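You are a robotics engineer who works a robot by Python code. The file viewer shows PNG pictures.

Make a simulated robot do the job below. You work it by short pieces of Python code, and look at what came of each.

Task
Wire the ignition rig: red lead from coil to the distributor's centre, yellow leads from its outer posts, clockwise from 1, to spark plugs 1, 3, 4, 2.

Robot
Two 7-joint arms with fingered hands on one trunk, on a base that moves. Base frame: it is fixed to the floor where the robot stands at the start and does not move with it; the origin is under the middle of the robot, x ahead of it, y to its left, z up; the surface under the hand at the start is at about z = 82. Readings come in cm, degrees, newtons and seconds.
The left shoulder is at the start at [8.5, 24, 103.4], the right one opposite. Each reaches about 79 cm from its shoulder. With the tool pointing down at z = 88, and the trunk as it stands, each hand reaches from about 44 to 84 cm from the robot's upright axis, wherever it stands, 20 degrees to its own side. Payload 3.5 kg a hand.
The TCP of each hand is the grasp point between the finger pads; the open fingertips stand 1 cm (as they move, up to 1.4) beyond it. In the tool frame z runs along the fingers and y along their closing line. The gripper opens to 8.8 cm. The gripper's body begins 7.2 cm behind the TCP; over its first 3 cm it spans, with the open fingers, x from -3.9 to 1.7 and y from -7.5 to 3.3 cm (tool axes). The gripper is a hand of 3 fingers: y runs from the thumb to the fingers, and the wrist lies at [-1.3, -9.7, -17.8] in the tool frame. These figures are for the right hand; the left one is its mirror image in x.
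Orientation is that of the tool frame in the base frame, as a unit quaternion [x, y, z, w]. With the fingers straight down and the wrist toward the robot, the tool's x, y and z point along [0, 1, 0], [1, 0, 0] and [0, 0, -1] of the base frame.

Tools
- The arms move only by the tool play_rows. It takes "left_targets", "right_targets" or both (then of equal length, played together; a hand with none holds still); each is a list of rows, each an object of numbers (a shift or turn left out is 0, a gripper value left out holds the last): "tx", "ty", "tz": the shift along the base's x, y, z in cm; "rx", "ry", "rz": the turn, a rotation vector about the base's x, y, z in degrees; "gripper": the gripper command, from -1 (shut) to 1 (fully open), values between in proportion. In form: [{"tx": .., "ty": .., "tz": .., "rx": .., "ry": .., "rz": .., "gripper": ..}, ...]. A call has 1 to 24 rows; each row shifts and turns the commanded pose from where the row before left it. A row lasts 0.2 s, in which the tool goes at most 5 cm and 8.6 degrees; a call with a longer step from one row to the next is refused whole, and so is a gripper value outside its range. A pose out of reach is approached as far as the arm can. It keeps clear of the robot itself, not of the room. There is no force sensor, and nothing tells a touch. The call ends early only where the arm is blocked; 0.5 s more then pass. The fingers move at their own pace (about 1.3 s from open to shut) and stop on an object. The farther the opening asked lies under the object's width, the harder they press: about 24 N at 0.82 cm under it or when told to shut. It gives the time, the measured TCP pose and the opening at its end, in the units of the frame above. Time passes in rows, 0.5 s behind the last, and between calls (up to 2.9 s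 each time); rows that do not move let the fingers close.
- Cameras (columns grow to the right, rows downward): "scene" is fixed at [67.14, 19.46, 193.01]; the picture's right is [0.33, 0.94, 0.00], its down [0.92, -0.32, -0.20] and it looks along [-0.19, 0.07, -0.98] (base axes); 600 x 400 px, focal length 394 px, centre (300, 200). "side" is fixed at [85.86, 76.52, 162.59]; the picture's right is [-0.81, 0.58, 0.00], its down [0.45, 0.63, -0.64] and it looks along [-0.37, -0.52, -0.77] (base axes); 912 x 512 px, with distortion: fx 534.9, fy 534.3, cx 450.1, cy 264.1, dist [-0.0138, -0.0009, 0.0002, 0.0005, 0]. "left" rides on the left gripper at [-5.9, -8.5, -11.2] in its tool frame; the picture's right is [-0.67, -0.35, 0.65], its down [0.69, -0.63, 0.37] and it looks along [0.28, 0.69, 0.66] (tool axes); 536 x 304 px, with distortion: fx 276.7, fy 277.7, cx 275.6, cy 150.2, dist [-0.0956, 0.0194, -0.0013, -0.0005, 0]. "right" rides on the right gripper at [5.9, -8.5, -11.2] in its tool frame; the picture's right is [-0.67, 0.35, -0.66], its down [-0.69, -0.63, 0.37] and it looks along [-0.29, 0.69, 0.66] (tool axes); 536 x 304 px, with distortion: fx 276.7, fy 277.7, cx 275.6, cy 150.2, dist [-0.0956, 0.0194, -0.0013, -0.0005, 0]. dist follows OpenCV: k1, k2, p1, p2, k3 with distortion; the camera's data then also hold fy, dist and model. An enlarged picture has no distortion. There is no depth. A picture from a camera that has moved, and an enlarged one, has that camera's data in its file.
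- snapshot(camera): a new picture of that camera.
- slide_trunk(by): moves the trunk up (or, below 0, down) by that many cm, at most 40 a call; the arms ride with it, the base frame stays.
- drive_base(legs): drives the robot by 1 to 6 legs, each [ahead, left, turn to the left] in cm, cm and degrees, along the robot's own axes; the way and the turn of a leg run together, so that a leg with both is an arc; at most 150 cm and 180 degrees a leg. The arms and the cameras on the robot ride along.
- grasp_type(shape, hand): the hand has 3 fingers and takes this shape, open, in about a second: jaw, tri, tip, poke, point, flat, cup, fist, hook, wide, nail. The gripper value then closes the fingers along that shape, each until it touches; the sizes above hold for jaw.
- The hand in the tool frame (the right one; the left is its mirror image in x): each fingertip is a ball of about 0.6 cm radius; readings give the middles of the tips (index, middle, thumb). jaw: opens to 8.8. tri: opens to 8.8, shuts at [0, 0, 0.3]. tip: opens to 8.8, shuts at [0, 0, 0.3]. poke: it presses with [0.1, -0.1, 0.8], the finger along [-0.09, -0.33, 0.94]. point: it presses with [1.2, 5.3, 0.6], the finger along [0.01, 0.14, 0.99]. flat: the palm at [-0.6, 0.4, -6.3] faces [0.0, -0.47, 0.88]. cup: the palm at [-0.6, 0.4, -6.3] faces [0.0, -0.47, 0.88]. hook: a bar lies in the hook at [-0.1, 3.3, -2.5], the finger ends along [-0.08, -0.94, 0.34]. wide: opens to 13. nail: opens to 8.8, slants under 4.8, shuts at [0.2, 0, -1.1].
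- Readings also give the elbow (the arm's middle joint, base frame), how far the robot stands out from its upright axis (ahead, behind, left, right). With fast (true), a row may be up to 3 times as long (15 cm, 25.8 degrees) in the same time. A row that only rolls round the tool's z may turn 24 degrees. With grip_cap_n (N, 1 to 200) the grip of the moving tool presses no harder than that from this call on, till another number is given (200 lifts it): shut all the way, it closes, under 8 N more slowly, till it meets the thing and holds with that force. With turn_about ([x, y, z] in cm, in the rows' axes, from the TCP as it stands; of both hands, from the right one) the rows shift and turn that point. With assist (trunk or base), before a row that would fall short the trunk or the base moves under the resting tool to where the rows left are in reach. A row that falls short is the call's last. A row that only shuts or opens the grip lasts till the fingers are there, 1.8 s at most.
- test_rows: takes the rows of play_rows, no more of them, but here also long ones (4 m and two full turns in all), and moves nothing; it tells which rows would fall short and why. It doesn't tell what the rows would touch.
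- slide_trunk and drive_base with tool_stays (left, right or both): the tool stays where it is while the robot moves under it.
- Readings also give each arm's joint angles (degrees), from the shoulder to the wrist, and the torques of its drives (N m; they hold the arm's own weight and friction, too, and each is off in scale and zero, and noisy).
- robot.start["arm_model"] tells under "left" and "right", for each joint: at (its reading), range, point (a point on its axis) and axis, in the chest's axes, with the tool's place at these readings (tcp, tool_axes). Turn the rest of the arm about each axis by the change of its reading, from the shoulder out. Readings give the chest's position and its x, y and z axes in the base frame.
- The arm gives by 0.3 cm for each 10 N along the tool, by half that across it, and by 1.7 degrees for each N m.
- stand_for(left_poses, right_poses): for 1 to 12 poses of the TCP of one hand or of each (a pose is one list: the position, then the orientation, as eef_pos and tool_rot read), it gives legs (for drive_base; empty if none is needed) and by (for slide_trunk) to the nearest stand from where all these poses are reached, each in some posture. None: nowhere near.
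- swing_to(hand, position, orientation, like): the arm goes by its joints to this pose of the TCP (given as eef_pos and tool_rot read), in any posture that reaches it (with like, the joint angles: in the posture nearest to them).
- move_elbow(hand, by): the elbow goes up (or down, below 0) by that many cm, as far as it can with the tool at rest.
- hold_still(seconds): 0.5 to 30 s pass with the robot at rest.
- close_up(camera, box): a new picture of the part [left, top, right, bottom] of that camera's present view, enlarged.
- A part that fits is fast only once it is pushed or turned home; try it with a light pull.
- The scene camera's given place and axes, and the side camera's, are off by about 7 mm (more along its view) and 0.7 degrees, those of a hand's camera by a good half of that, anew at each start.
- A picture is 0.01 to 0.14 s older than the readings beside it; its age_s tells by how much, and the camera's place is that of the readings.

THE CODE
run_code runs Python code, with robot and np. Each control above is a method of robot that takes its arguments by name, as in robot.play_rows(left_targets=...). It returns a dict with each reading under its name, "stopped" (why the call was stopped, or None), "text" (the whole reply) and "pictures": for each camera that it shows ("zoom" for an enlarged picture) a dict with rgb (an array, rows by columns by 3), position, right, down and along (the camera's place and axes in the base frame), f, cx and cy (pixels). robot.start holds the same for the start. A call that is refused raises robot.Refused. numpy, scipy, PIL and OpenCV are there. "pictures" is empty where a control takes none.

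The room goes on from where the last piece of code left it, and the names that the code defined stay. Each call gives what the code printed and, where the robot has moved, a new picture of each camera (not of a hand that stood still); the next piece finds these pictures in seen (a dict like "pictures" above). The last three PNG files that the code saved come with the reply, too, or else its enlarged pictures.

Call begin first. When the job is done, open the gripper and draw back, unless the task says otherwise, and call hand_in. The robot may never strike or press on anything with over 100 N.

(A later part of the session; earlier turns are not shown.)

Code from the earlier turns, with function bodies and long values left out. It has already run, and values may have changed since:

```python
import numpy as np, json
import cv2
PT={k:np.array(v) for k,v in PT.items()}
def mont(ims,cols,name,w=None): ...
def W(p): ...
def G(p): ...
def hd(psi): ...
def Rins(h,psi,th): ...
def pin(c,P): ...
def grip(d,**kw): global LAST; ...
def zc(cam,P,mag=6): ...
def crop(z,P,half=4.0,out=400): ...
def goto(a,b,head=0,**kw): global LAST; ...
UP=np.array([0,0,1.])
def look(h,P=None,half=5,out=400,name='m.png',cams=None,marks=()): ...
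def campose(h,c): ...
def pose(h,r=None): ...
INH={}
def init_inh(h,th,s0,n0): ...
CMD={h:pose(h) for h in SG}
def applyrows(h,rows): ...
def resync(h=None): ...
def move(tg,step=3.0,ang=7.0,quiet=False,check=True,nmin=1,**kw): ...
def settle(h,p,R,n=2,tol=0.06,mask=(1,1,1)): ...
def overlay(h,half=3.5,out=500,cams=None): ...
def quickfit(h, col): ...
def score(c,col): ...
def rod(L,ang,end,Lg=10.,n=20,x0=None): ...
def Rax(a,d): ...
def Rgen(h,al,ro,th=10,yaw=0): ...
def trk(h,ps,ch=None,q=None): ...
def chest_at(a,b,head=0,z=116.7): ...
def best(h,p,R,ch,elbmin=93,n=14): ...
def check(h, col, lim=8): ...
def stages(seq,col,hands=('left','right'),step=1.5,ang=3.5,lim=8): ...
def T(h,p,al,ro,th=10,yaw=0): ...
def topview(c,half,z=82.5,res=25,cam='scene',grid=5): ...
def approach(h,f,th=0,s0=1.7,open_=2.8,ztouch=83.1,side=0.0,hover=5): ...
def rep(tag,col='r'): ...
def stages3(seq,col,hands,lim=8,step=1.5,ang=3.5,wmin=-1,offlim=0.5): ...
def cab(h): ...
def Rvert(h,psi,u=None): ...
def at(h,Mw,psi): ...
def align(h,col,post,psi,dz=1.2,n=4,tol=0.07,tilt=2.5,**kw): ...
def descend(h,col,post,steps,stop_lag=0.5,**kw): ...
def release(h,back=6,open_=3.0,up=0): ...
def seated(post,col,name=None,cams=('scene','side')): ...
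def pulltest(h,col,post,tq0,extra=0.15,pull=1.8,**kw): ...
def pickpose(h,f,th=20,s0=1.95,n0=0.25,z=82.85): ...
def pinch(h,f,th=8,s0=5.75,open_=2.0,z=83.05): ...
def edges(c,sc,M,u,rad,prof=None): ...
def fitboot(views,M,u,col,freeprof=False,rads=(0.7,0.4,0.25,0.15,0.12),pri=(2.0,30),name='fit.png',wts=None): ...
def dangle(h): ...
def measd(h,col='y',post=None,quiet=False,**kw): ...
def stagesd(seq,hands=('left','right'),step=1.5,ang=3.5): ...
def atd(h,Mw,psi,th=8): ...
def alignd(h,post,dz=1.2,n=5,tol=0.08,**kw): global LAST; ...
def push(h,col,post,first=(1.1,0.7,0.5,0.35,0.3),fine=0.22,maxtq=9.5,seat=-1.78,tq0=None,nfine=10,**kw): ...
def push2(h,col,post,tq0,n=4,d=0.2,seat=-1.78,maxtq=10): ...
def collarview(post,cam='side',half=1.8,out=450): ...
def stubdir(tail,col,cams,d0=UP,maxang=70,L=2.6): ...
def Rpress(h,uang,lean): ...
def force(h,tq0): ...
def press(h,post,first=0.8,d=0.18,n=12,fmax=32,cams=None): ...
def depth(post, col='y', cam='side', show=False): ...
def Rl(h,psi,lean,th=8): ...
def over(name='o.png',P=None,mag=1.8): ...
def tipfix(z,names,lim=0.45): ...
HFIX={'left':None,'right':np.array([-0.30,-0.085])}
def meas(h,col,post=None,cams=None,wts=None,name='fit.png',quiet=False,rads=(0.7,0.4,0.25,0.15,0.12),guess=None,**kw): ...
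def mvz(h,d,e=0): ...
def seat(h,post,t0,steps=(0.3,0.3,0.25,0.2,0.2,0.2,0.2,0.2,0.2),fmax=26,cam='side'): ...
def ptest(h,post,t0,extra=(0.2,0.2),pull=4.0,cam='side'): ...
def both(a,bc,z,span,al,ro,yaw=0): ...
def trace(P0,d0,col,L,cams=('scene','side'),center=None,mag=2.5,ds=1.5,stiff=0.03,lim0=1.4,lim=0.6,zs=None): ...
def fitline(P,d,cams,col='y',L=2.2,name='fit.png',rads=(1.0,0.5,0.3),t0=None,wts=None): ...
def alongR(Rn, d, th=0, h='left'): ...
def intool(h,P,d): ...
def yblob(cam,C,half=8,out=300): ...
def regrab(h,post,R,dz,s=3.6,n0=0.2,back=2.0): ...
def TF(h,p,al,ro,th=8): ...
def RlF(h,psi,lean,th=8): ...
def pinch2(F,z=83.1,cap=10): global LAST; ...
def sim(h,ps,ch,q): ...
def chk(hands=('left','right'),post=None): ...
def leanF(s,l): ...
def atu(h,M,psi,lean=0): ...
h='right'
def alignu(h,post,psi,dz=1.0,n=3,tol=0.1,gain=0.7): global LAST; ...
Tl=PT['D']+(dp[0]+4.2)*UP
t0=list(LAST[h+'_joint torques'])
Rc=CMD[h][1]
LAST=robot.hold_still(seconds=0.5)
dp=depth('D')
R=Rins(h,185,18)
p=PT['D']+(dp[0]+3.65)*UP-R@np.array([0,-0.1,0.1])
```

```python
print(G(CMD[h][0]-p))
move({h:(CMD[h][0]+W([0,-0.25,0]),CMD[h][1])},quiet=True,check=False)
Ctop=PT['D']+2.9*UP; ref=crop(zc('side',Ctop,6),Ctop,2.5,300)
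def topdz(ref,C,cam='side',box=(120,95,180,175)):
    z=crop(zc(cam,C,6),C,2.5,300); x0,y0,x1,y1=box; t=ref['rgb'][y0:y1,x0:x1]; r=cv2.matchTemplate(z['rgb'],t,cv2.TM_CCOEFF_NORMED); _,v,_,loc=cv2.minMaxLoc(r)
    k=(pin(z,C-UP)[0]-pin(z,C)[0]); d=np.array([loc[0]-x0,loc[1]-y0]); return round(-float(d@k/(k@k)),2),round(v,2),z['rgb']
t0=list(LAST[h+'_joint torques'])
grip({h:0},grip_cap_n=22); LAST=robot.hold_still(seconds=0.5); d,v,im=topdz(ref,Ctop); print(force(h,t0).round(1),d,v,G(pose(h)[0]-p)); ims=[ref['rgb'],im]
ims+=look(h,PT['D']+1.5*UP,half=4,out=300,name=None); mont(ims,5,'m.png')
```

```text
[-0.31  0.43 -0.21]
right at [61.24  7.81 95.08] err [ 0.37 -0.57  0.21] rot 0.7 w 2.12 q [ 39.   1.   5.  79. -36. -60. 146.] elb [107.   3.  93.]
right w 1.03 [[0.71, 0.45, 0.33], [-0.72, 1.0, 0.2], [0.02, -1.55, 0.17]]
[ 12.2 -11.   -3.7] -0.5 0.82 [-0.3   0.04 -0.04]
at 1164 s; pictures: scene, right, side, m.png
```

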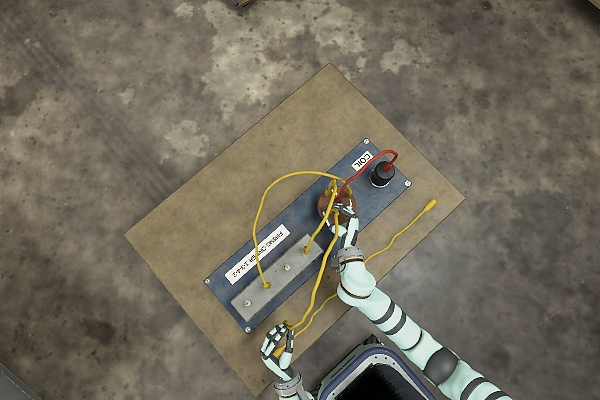

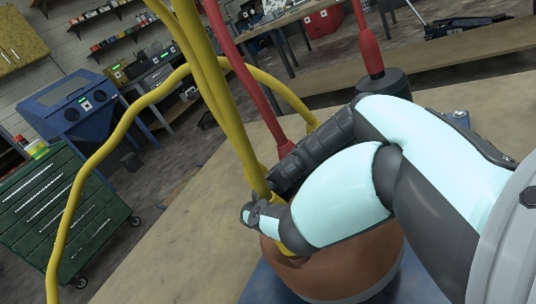

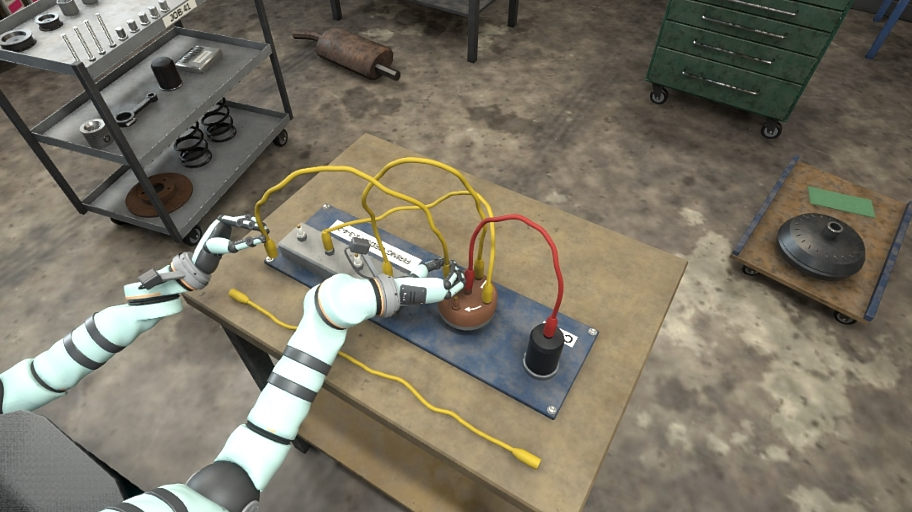

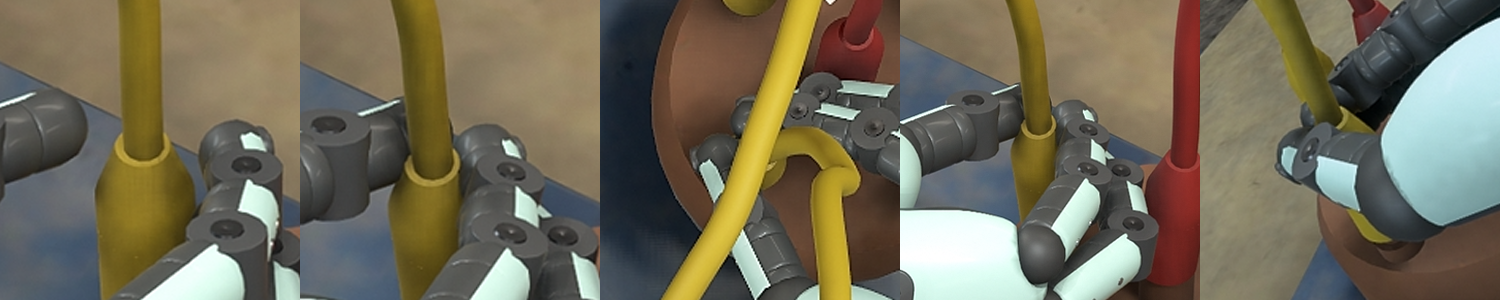

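```python
grip({h:1.5},grip_cap_n=12)
move({h:(p+W([0.15,-0.2,0.05]),CMD[h][1])},step=0.3,quiet=True,check=False); LAST=robot.hold_still(seconds=0.5)
t0=list(LAST[h+'_joint torques']); d,v,im=topdz(ref,Ctop); ims=[im]; print(d,v,G(pose(h)[0]-p),LAST['right_fingertips'])
ims+=look(h,PT['D']+1.5*UP,half=4,out=300,name=None)
grip({h:0},grip_cap_n=20); LAST=robot.hold_still(seconds=0.5); d,v,im=topdz(ref,Ctop); print(force(h,t0).round(1),d,v,G(pose(h)[0]-p)); ims+=[im]
ims+=look(h,PT['D']+1.5*UP,half=4,out=300,name=None); mont(ims,4,'m.png')
```

```text
right w 1.35 [[0.85, 1.37, 0.37], [-0.65, 1.13, 0.34], [-0.02, -1.49, 0.23]]
-0.08 0.95 [-0.05 -0.4  -0.06] [[0.81, 1.2, 0.36], [-0.63, 1.58, 0.41], [0.11, -1.44, 0.23]]
right w 0.51 [[0.72, 0.49, 0.29], [-0.66, 1.3, 0.28], [0.02, -0.82, 0.34]]
[ 1.2 -2.3 -2.6] -0.37 0.59 [-0.08 -0.33 -0.02]
at 1169 s; pictures: scene, right, side, m.png
```

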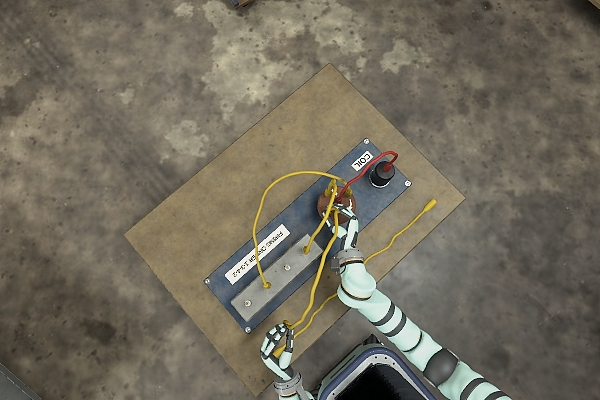

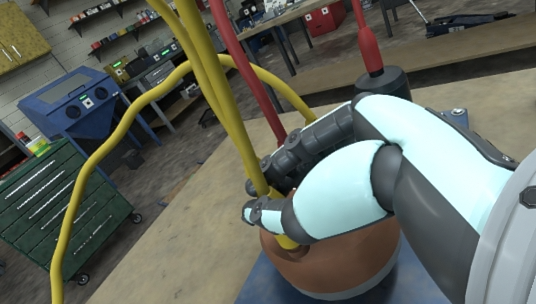

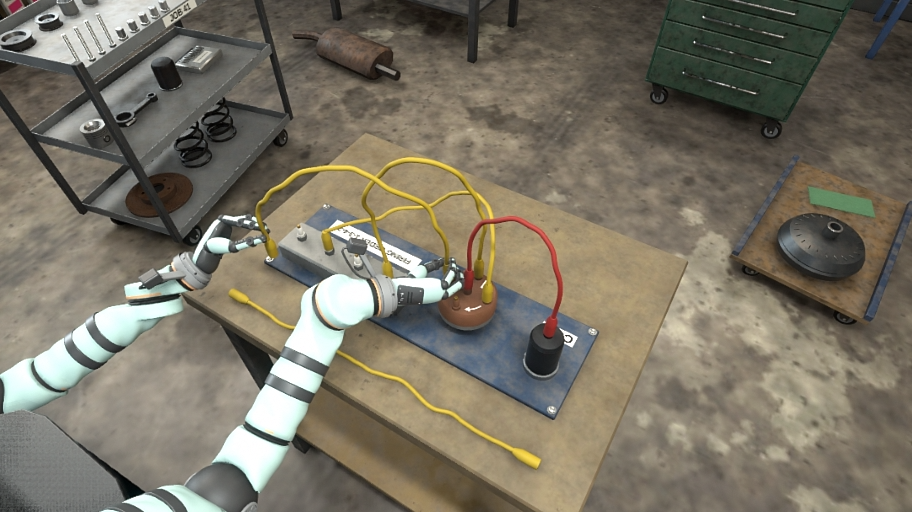

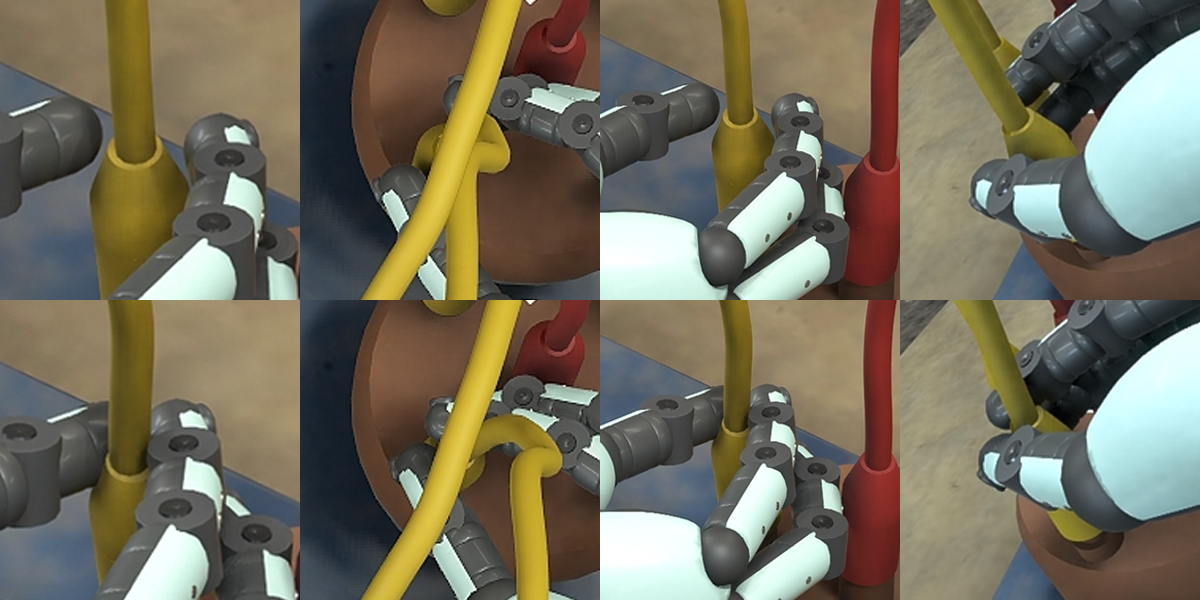

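```python
grip({h:1.5},grip_cap_n=12)
move({h:(CMD[h][0]+W([0.48,0.12,-0.1]),CMD[h][1])},step=0.3,quiet=True,check=False); LAST=robot.hold_still(seconds=0.5)
t0=list(LAST[h+'_joint torques']); d,v,im=topdz(ref,Ctop); ims=[im]; print(d,v,G(pose(h)[0]-p),LAST['right_fingertips'])
ims+=look(h,PT['D']+1.5*UP,half=4,out=300,name=None)
grip({h:0},grip_cap_n=20); LAST=robot.hold_still(seconds=0.5); d,v,im=topdz(ref,Ctop); print(force(h,t0).round(1),d,v,G(pose(h)[0]-p)); ims+=[im]
ims+=look(h,PT['D']+1.5*UP,half=4,out=300,name=None); mont(ims,4,'m.png')
```

```text
right w 1.67 [[0.71, 1.47, 0.3], [-0.69, 1.4, 0.34], [-0.05, -1.48, 0.11]]
-0.16 0.94 [ 0.41 -0.26 -0.02] [[0.61, 1.3, 0.24], [-0.77, 1.32, 0.34], [0.0, -1.42, 0.22]]
right w 0.8 [[0.78, 0.83, 0.36], [-0.8, 1.06, 0.32], [0.15, -0.87, 0.21]]
[-0.1 -0.7 -2.4] -0.1 0.62 [ 0.43 -0.27  0.  ]
at 1173 s; pictures: scene, right, side, m.png
```

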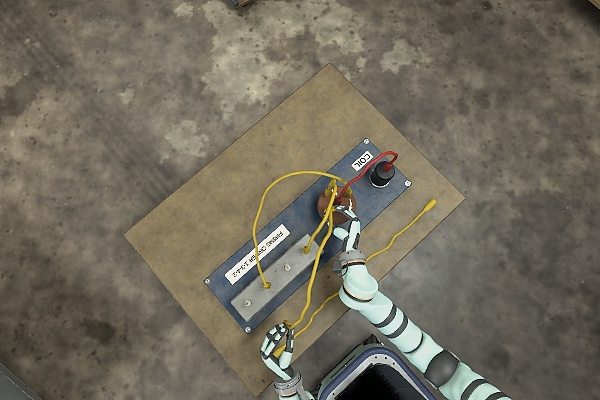

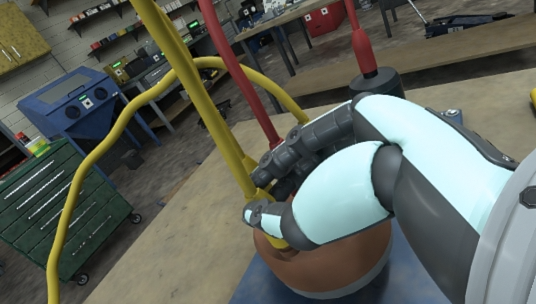

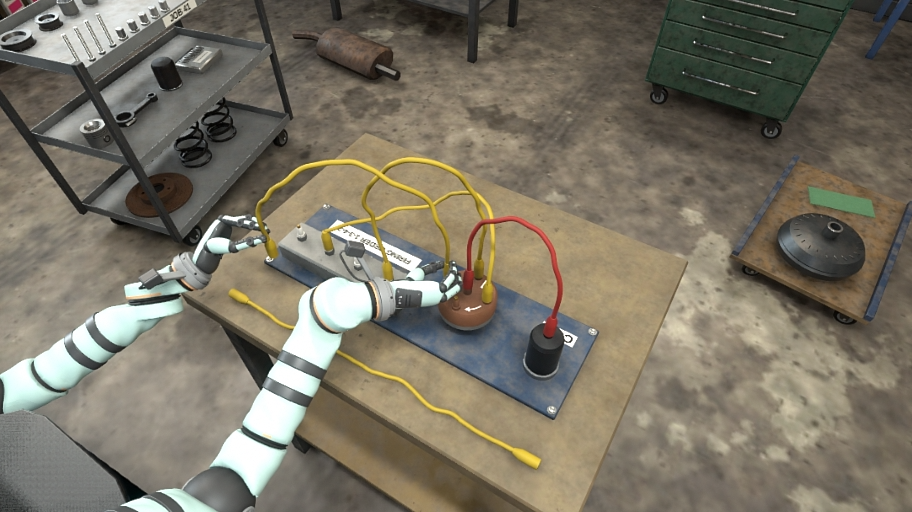

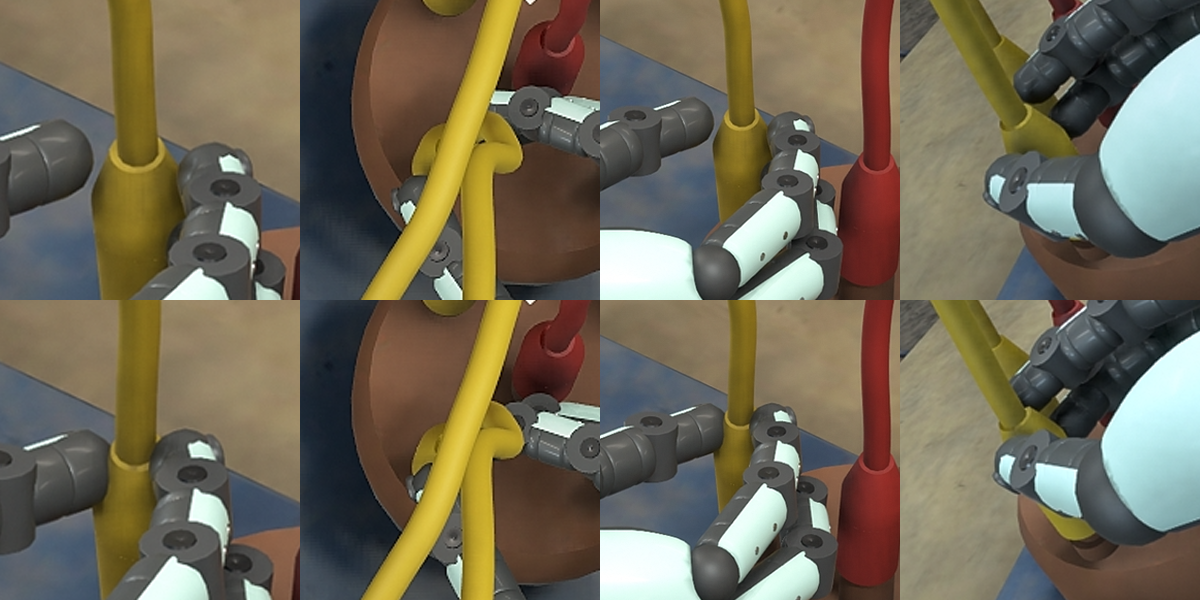

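```python
def seat2(h,post,t0,steps,fmax=26,need=-0.45):
    C=PT[post]+2.9*UP; ref=crop(zc('side',C,6),C,2.5,300); ims=[]; z0=pose(h)[0][2]; c0=CMD[h][0][2]; Fp=0
    for d in steps:
        mvz(h,-d); F=force(h,t0); dz,v,im=topdz(ref,C,box=(105,110,165,190)); dh=pose(h)[0][2]-z0
        ims+=[im,crop(zc(h,PT[post]-1.5*UP,3),PT[post]-1.5*UP,2.5,300)['rgb']]
        print('  cmd %.2f hand %.2f'%(CMD[h][0][2]-c0,dh),'top',dz,v,'F',F.round(1),'w',LAST[h+'_gripper_width'])
        if dz<need or F[2]<-fmax or dh<-1.1: break
    mont(ims[-8:],4,'fit.png'); return dz<need
ok=seat2(h,'D',t0,(0.35,0.25,0.2,0.2,0.2,0.2,0.2,0.2))
```

```text
cmd -0.35 hand -0.02 top -0.03 0.97 F [-0.7 -0.1 -6.5] w 0.79
  cmd -0.60 hand -0.20 top -0.08 0.96 F [ 1.7 -0.4 -9.2] w 0.79
  cmd -0.80 hand -0.27 top -0.24 0.92 F [  1.4  -0.7 -10.6] w 0.78
  cmd -1.00 hand -0.28 top -0.31 0.88 F [  4.4  -2.5 -14. ] w 0.78
  cmd -1.20 hand -0.51 top -0.37 0.84 F [  7.3  -2.4 -14.8] w 0.78
  cmd -1.40 hand -0.77 top -0.66 0.84 F [  5.2  -2.3 -11.5] w 0.78
at 1177 s; pictures: scene, right, side, fit.png
```

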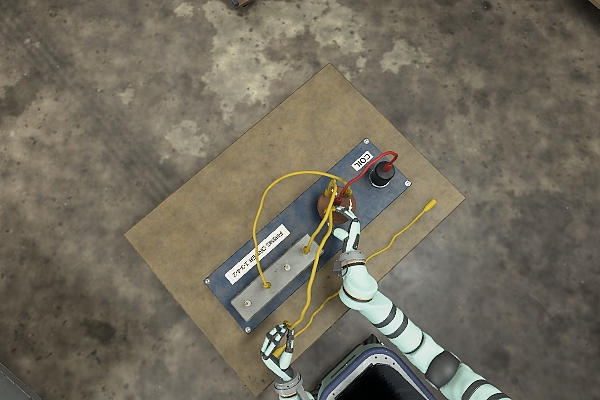

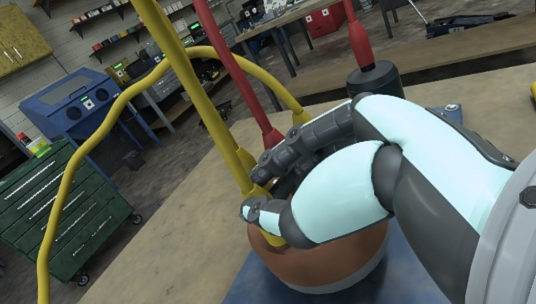

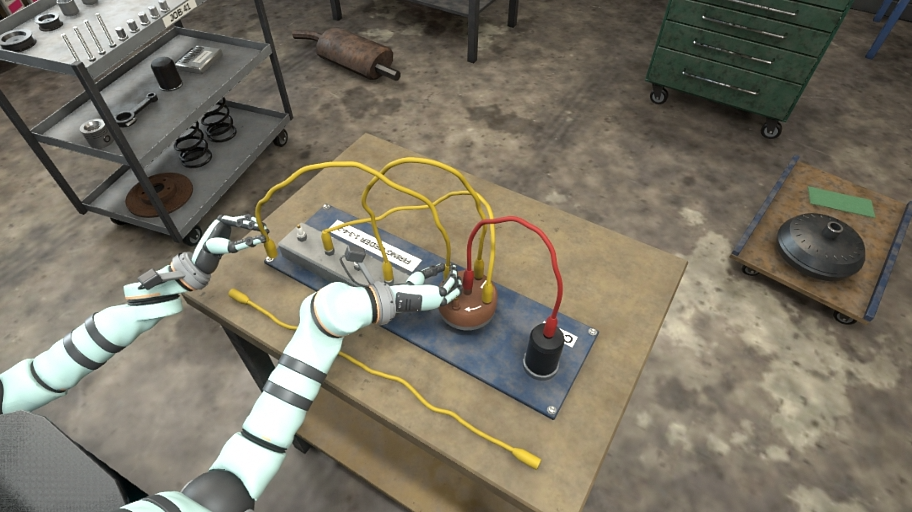

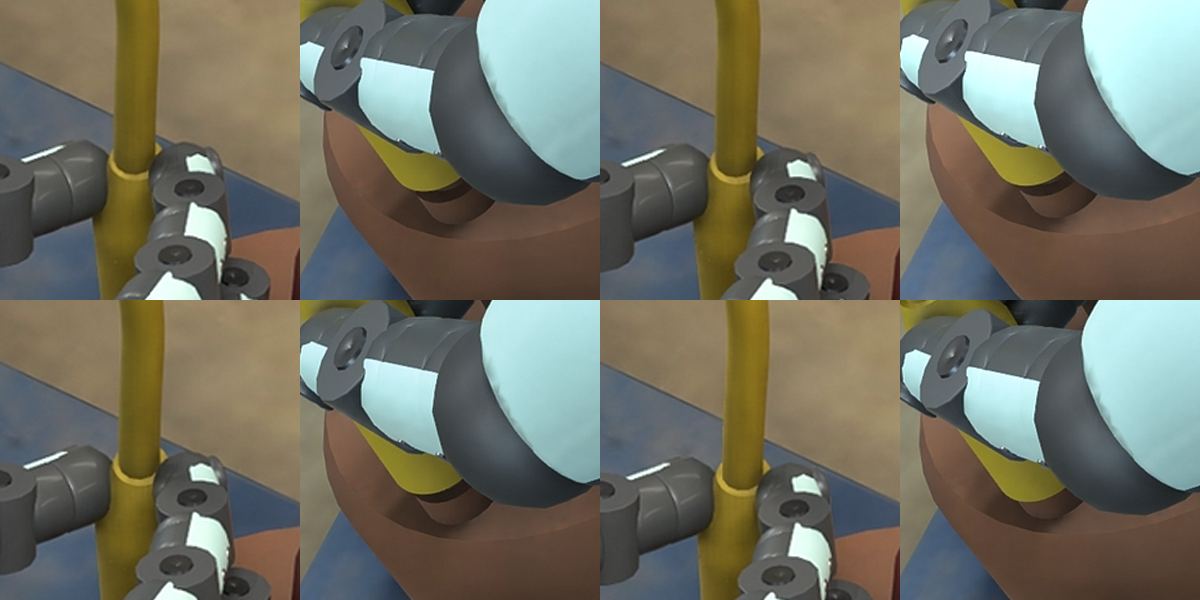

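```python
mvz(h,-0.2); print(force(h,t0).round(1))
for k,d in enumerate([0.6]+[0.2]*6):
    mvz(h,d); F=force(h,t0)
    if F[2]>3: break
print('pull',F.round(1),k)
mvz(h,-0.2); grip({h:1.6},grip_cap_n=10); Rc=CMD[h][1]
move({h:(CMD[h][0]-3*Rc[:,2]+0.3*UP,Rc)},step=0.6,quiet=True)
move({h:(CMD[h][0]+W([6,3,3]),RlF(h,205,0,15))},step=1.2,ang=4,quiet=True)
move({h:(W([80,22,103]),RlF(h,228,0,10))},step=2,ang=4,quiet=True)
print([(k,depth(k,c)) for k,c in(('D','y'),('ctr','r'),('A','y'),('B','y'),('coil','r'))]); f=chk(('left',)); over(P=W([66,0,97]),mag=2.2)
```

```text
[  9.3  -2.6 -13.2]
pull [-2.5  1.9  4.9] 3
right w 1.6 [[0.7, 1.4, 0.44], [-0.65, 1.39, 0.34], [0.09, -1.53, 0.25]]
[('D', (np.float64(-1.9), np.float64(1.24))), ('ctr', (np.float64(-1.88), np.float64(1.68))), ('A', (np.float64(-1.9), np.float64(1.03))), ('B', (np.float64(-1.93), np.float64(1.32))), ('coil', (np.float64(-1.9), np.float64(1.75)))]
  left mouth [ 74.44 -17.99  95.07] uw [-0.06 -0.13 -0.99] u [ 0.95 -0.18 -0.26] tail [ 1.72 -0.65  0.47] [33, 72, 57] [[-0.7, 0.3, 0.4], [0.7, 0.2, 0.4], [0.0, -1.3, 0.3]] [ 19  -4 -17  96 -42   1 124]
(400, 600, 3) (514, 912, 3)
at 1187 s; pictures: scene, right, side, fit.png, o.png
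```

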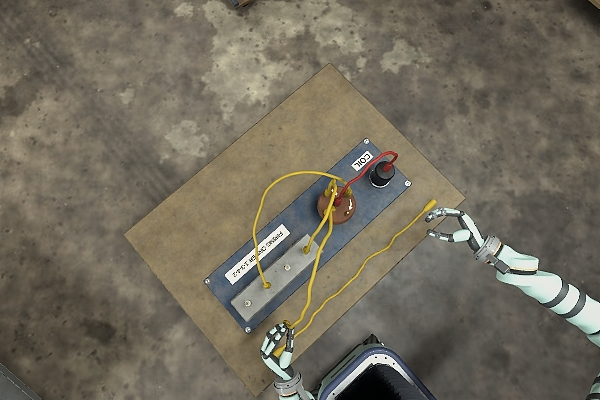

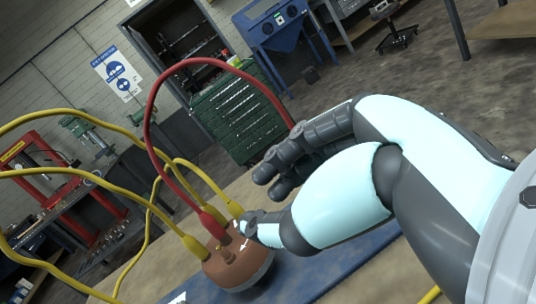

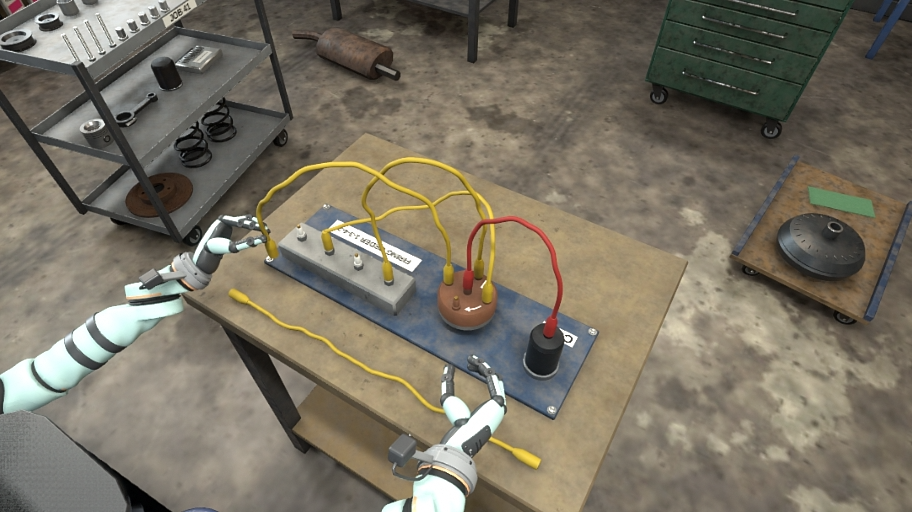

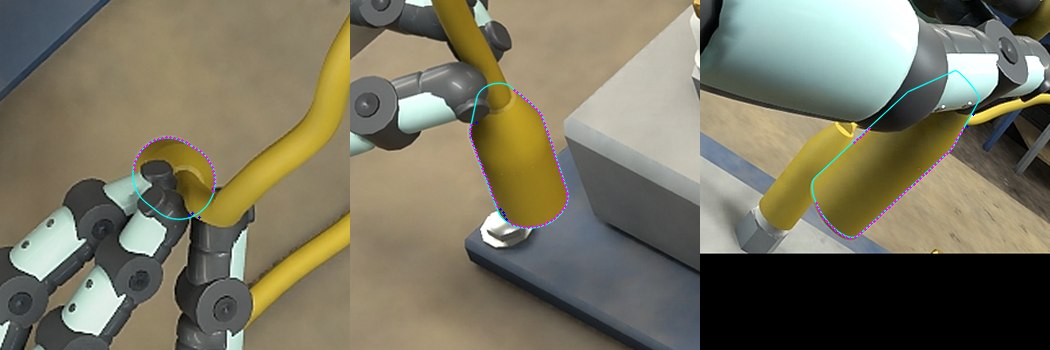

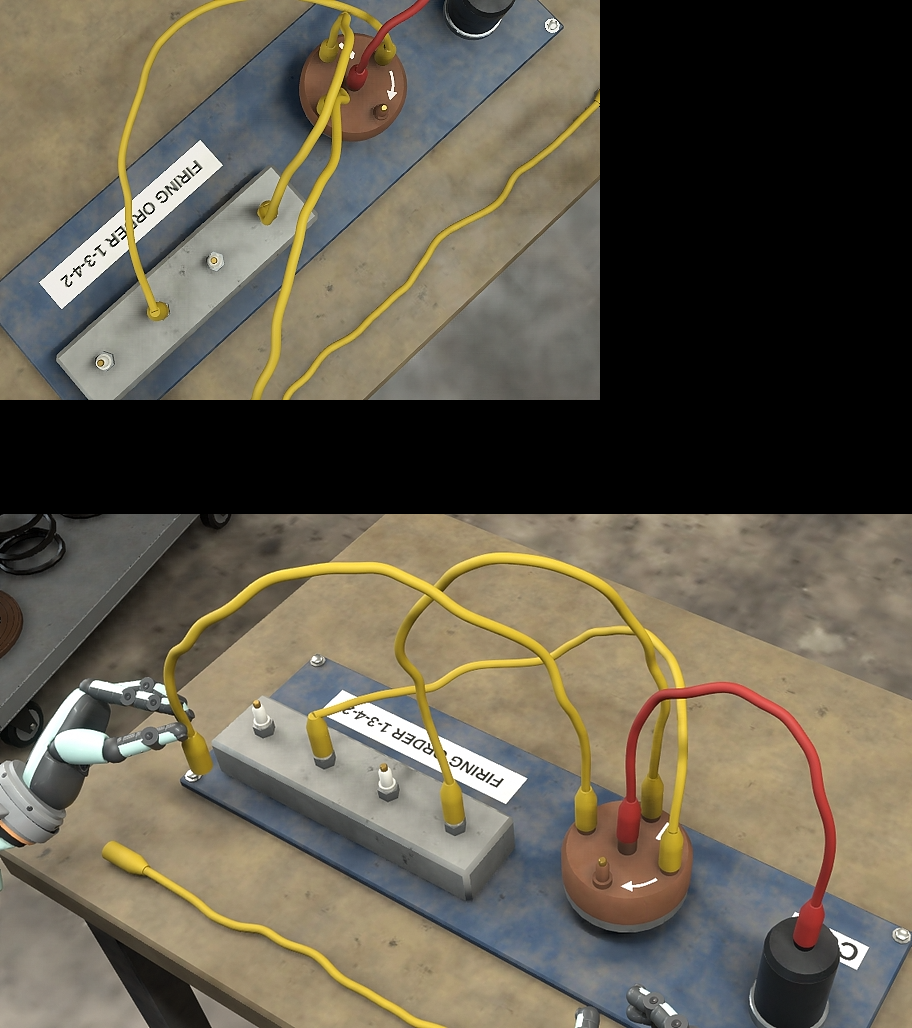

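```python
goto(131,8,180,tool_stays='left'); resync(); h='left'
print(G(pose('left')[0]),LAST['left_joint angles']); f=chk(('left',))
def atu2(h,M,psi,tilt):
    p,R=atu(h,M,psi); ax=np.cross(UP,hd(psi)); dR=Rax(ax,tilt); return (M+dR@(p-M),dR@R)
S5=[atu2(h,PT['p2']+W([6,-3,3.5]),140,6),atu2(h,PT['p2']+1.8*UP,152,7),atu2(h,PT['p2']-1.8*UP,152,7)]
trk(h,S5); print(G(S5[1][1]@INH[h][1]))
```

```text
base [ 130.94    8.19 -180.95] stopped None
[ 74.94 -17.98 101.03] [12.0, 31.8, -0.8, 96.1, -31.9, 21.0, 139.6]
  left mouth [ 74.47 -17.79  95.14] uw [-0.06 -0.13 -0.99] u [ 0.95 -0.18 -0.26] tail [ 1.7  -0.68  0.41] [32, 72, 62] [[-0.7, 0.3, 0.4], [0.7, 0.2, 0.4], [0.0, -1.3, 0.3]] [ 12  32  -1  96 -32  21 140]
   [ 71. -12. 100.] [ 17.  11.  -1.  99. -34.  -7. 135.] step 11 marg 32 elb [117. -20.  88.] wr [ 89. -17.  94.]
   [65. -9. 98.] [ 32. -18.  25.  82. -57.   6. 116.] step 13 marg 4 elb [112.  -6.  91.] wr [ 84. -10.  93.]
   [65. -9. 95.] [ 33. -20.  31.  76. -51.  16. 102.] step 8 marg 3 elb [112.  -5.  92.] wr [ 84. -10.  89.]
[ 0.11 -0.06 -0.99]
at 1194 s; pictures: scene, right, side, fit.png
```

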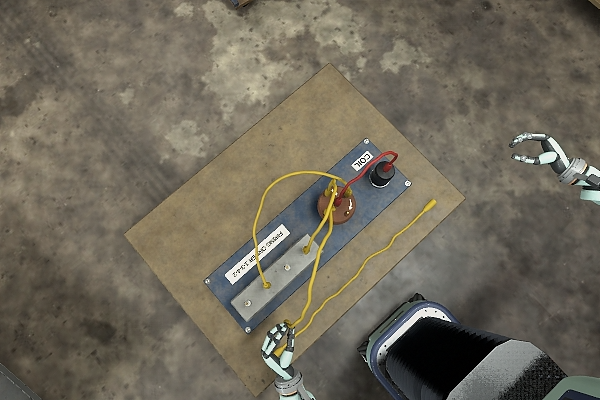

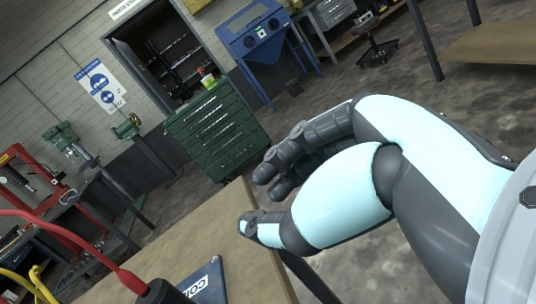

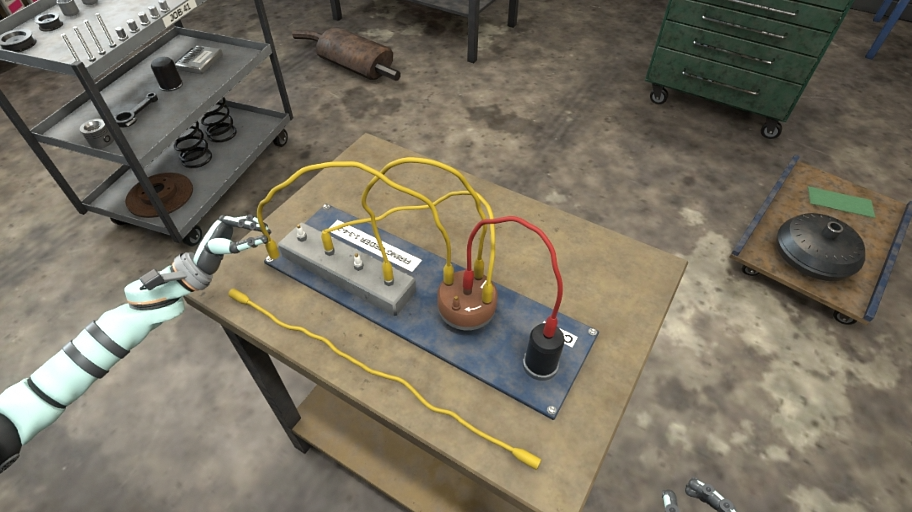

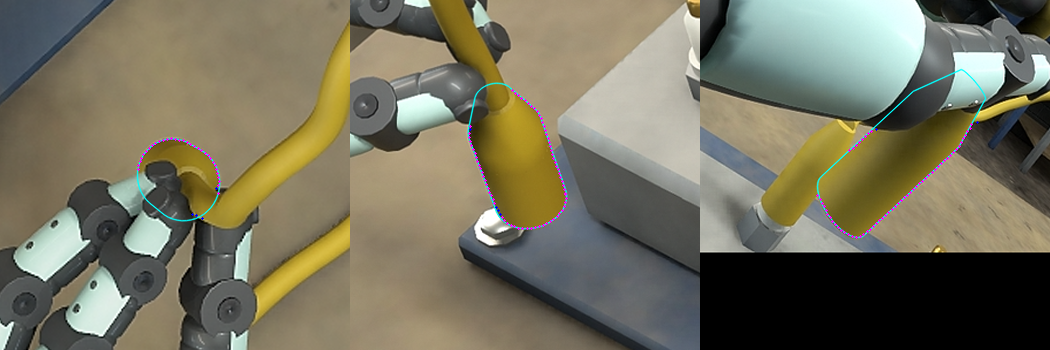

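```python
goto(130,16,180,tool_stays='left'); resync(); trk(h,S5)
move({h:S5[0]},step=1.0,ang=2.5,quiet=True); f=chk(('left',),'p2')
move({h:atu2(h,PT['p2']+1.8*UP,152,7)},step=0.7,ang=2,quiet=True); LAST=robot.hold_still(seconds=0.7)
f=meas(h,'y','p2'); print(LAST['left_joint angles'],G(LAST['left_elbow'])); over(P=W([68,-4,97]),mag=2.4)
```

```text
base [ 129.73   15.72 -180.55] stopped None
   [ 71. -12. 100.] [ 14.  21.   2.  98. -28.  -2. 137.] step 12 marg 33 elb [118. -18.  89.] wr [ 89. -17.  94.]
   [65. -9. 98.] [ 26.  -2.  16.  85. -43.   0. 123.] step 8 marg 20 elb [112.  -6.  89.] wr [ 84. -10.  93.]
   [65. -9. 95.] [ 27.  -7.  24.  79. -47.  11. 116.] step 5 marg 16 elb [112.  -4.  90.] wr [ 84. -10.  89.]
  left mouth [ 5.74 -2.96  3.57] uw [ 0.05 -0.09 -0.99] u [ 0.96 -0.15 -0.26] tail [ 1.79 -0.64  0.49] [9, 73, 73] [[-0.6, 0.2, 0.4], [0.7, 0.2, 0.4], [0.0, -1.3, 0.3]] [ 14  22   2  99 -28  -3 138]
left mouth-post [0.06 0.03 2.16] uw [ 0.07 -0.09 -0.99] tilt 6.5 u [ 0.97 -0.11 -0.24] tail [ 1.4  -0.76  0.54] [(5, 12), (64, 70), (43, 54)] fix [array([-0.21, -0.07])] tq [7.44, -0.05, 0.27, -0.13]
[24.9, -0.8, 13.6, 88.0, -41.7, -4.8, 127.1] [112.43  -6.92  88.97]
(400, 600, 3) (514, 912, 3)
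at 1202 s; pictures: scene, right, left, side, fit.png, o.png
```

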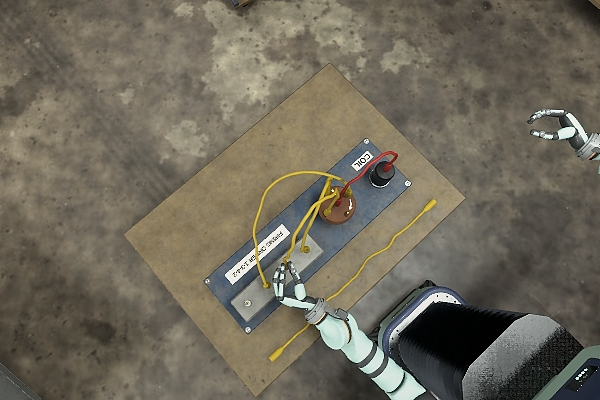

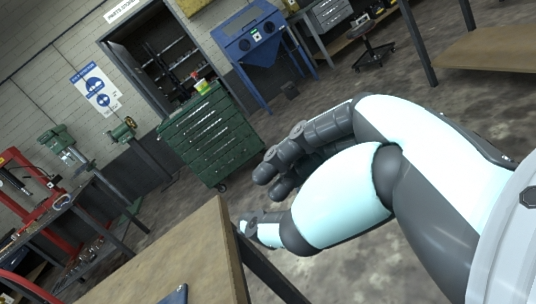

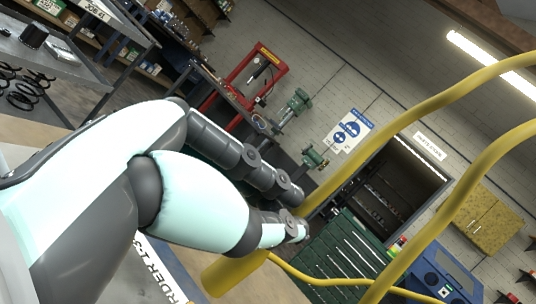

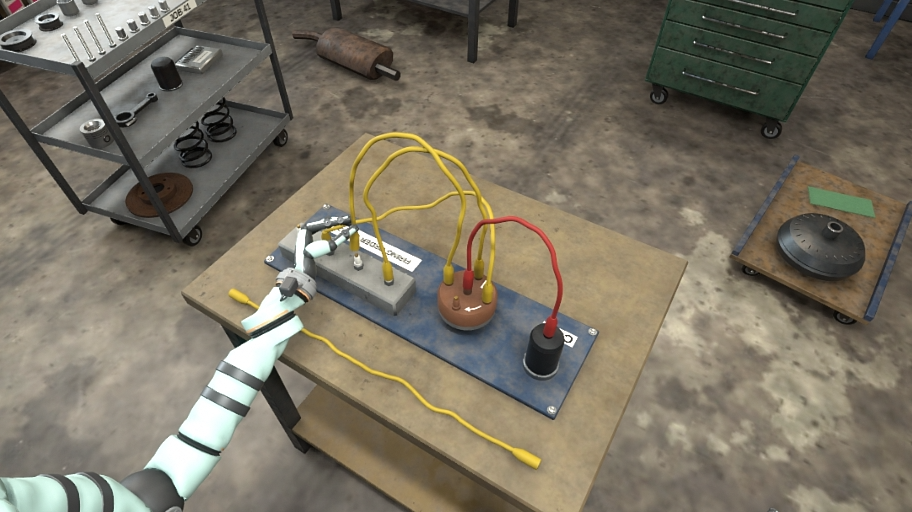

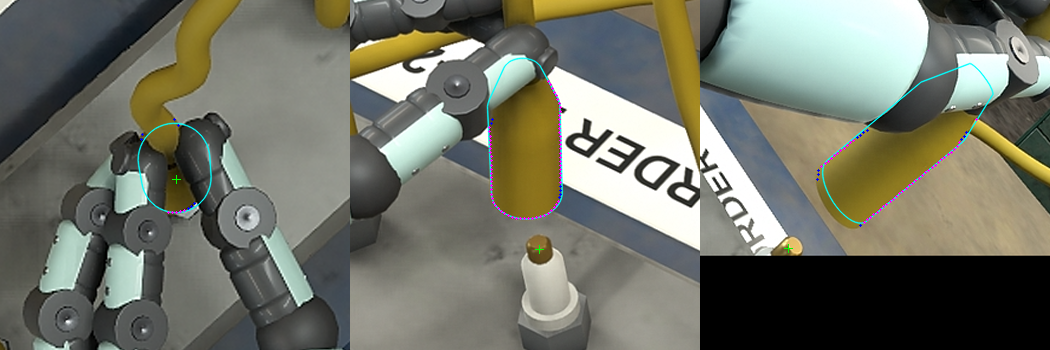

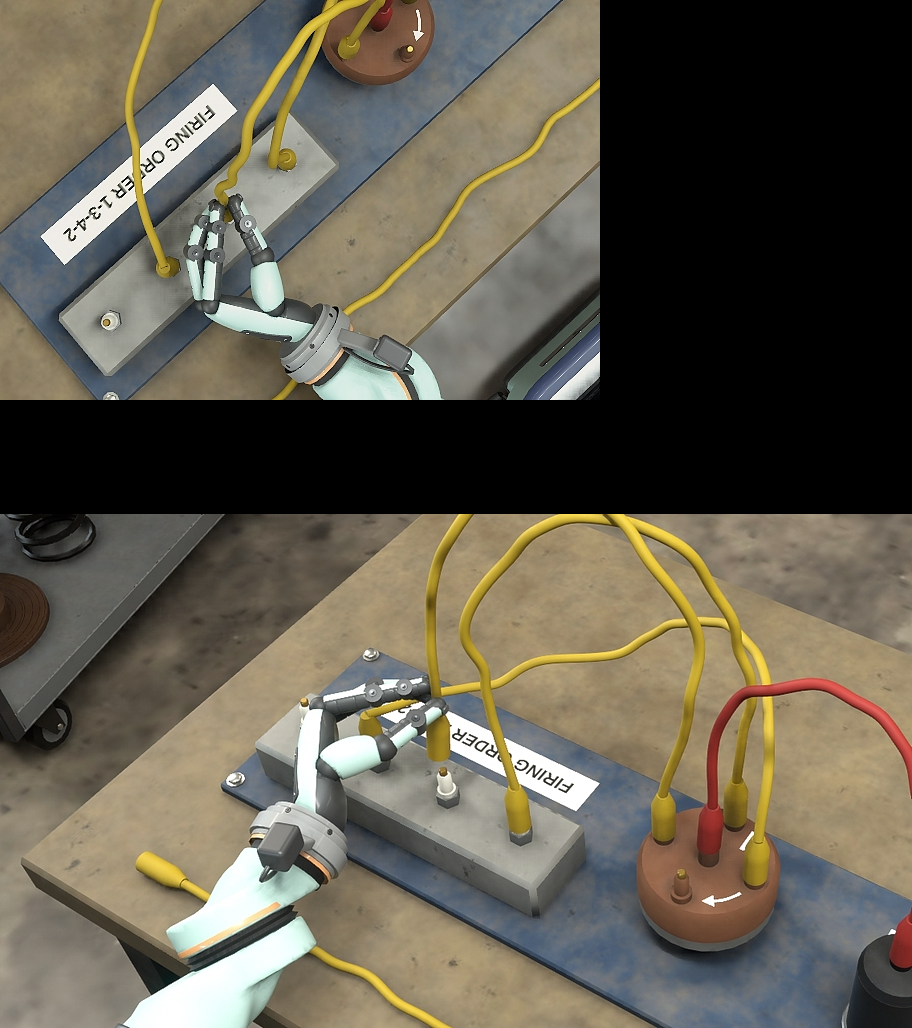

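```python
HFIX['left']=None
mvz(h,-0.9); LAST=robot.hold_still(seconds=0.5); f=meas(h,'y','p2',name=None); ims=f['ims']
e=PT['p2']+0.95*UP-f['M']; move({h:(CMD[h][0]+0.9*e,CMD[h][1])},step=0.3,quiet=True); LAST=robot.hold_still(seconds=0.5)
f=meas(h,'y','p2',name=None); mont(ims+f['ims'],3,'fit.png')
```

```text
left mouth-post [-0.08 -0.    1.09] uw [ 0.08 -0.09 -0.99] tilt 6.8 u [ 0.96 -0.1  -0.24] tail [ 1.67 -0.68  0.44] [(10, 13), (56, 66), (73, 74)] fix [array([-0.06, -0.01])] tq [7.44, -0.03, 0.24, -0.11]
left mouth-post [ 0.1  -0.02  0.96] uw [ 0.08 -0.09 -0.99] tilt 6.8 u [ 0.96 -0.1  -0.25] tail [ 1.71 -0.67  0.46] [(10, 11), (52, 64), (75, 75)] fix [array([-0.06, -0.01])] tq [7.38, -0.03, 0.25, -0.12]
at 1204 s; pictures: scene, left, side, fit.png
```

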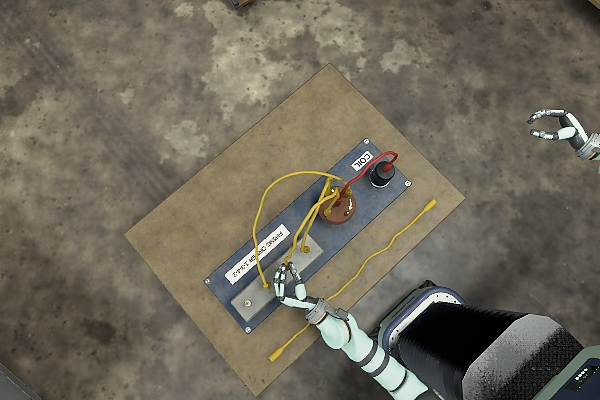

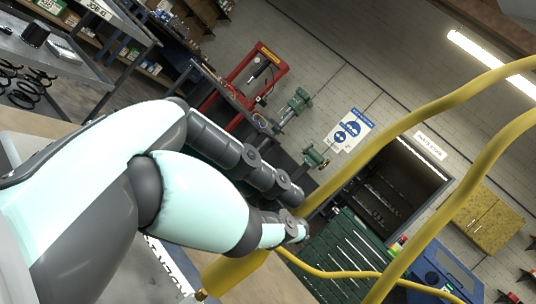

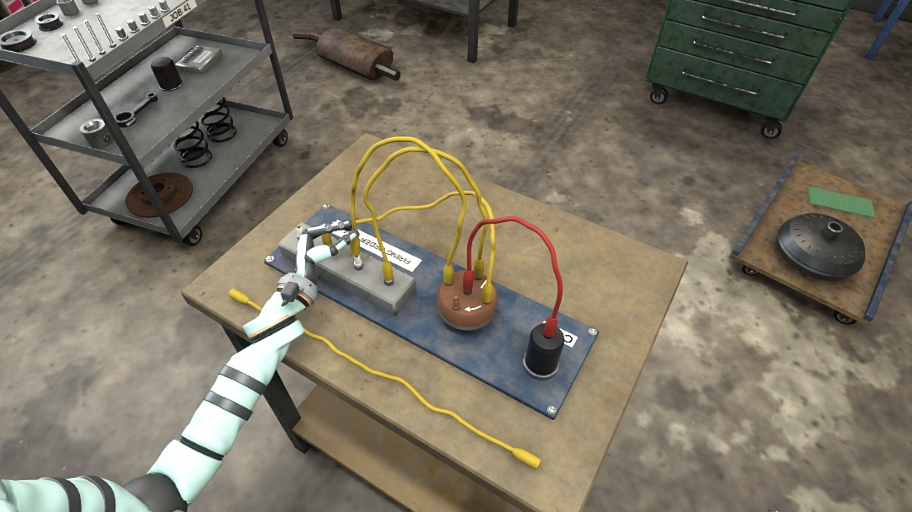

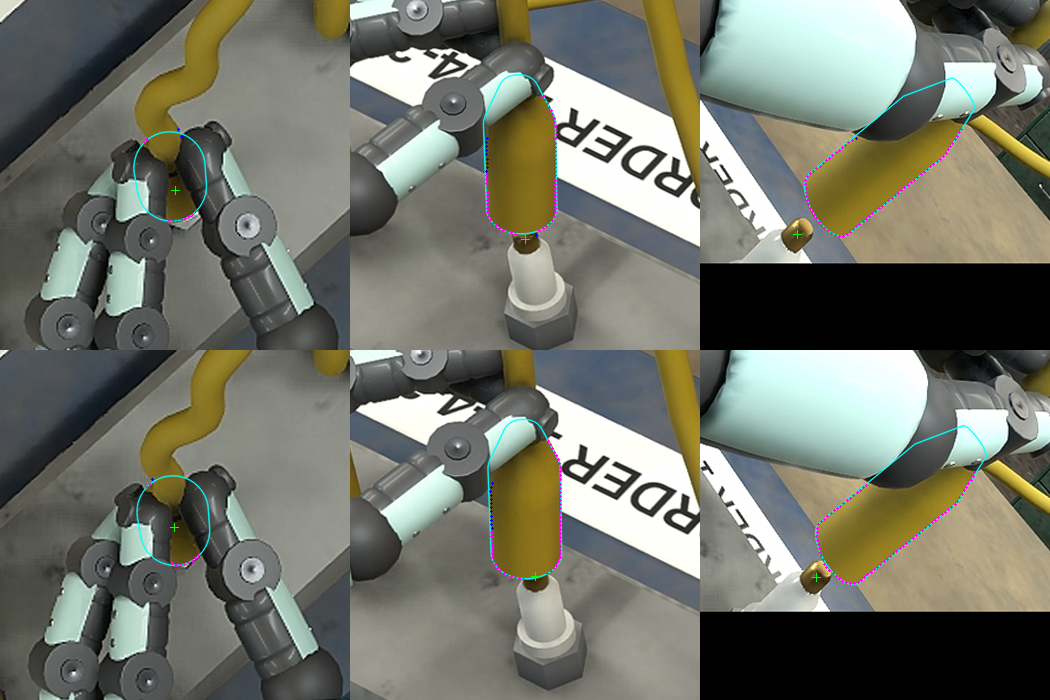

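```python
move({h:(CMD[h][0]+W([-0.08,0,0]),CMD[h][1])},quiet=True,check=False); t0=list(LAST[h+'_joint torques']); ims=[]
for k,d in enumerate((0.7,0.45,0.4,0.35,0.3,0.3,0.25)):
    tail=f['M']-4.2*f['u']; e=PT['p2']-tail; e[2]=0; n=np.linalg.norm(e); e=e*min(0.5,0.13/max(n,1e-6)) if k>=1 else 0*e
    mvz(h,-d,e); f=meas(h,'y','p2',name=None,quiet=True,rads=(0.4,0.25,0.15,0.12)); F=force(h,t0); ims+=f['ims'][1:]; dp=depth('p2')
    print('mouth',G(f['M']-PT['p2']),'u',G(f['u'])[:2],'tail',INH[h][0]-4.2*INH[h][1],dp,'F',F.round(1),[s[0] for s in f['st']])
    if F[2]<-6.5 or dp[0]<-1.28 and dp[1]>1: break
mont(ims[-8:],4,'fit.png')
```

```text
mouth [ 0.   -0.17  0.24] u [ 0.07 -0.09] tail [ 1.65 -0.7   0.4 ] (np.float64(-1.98), np.float64(0.0)) F [-2.7  0.3 -0.2] [11, 64, 68]
mouth [ 0.11 -0.17 -0.39] u [ 0.09 -0.08] tail [ 1.81 -0.61  0.55] (np.float64(-0.38), np.float64(0.89)) F [-1.1  0.3 -0.5] [6, 56, 60]
mouth [-0.03 -0.1  -0.67] u [ 0.04 -0.06] tail [ 1.71 -0.67  0.49] (np.float64(-0.6), np.float64(1.78)) F [-2.4  0.6 -0.4] [3, 66, 69]
mouth [-0.01  0.   -0.67] u [ 0.04 -0.04] tail [ 1.61 -0.68  0.45] (np.float64(-0.73), np.float64(1.58)) F [-4.9  0.2 -4.3] [11, 54, 61]
mouth [-0.14 -0.15 -1.07] u [ 0.03 -0.03] tail [ 1.75 -0.54  0.79] (np.float64(-0.85), np.float64(1.67)) F [-4.8  0.7 -7.2] [3, 71, 80]
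at 1210 s; pictures: scene, left, side, fit.png
```

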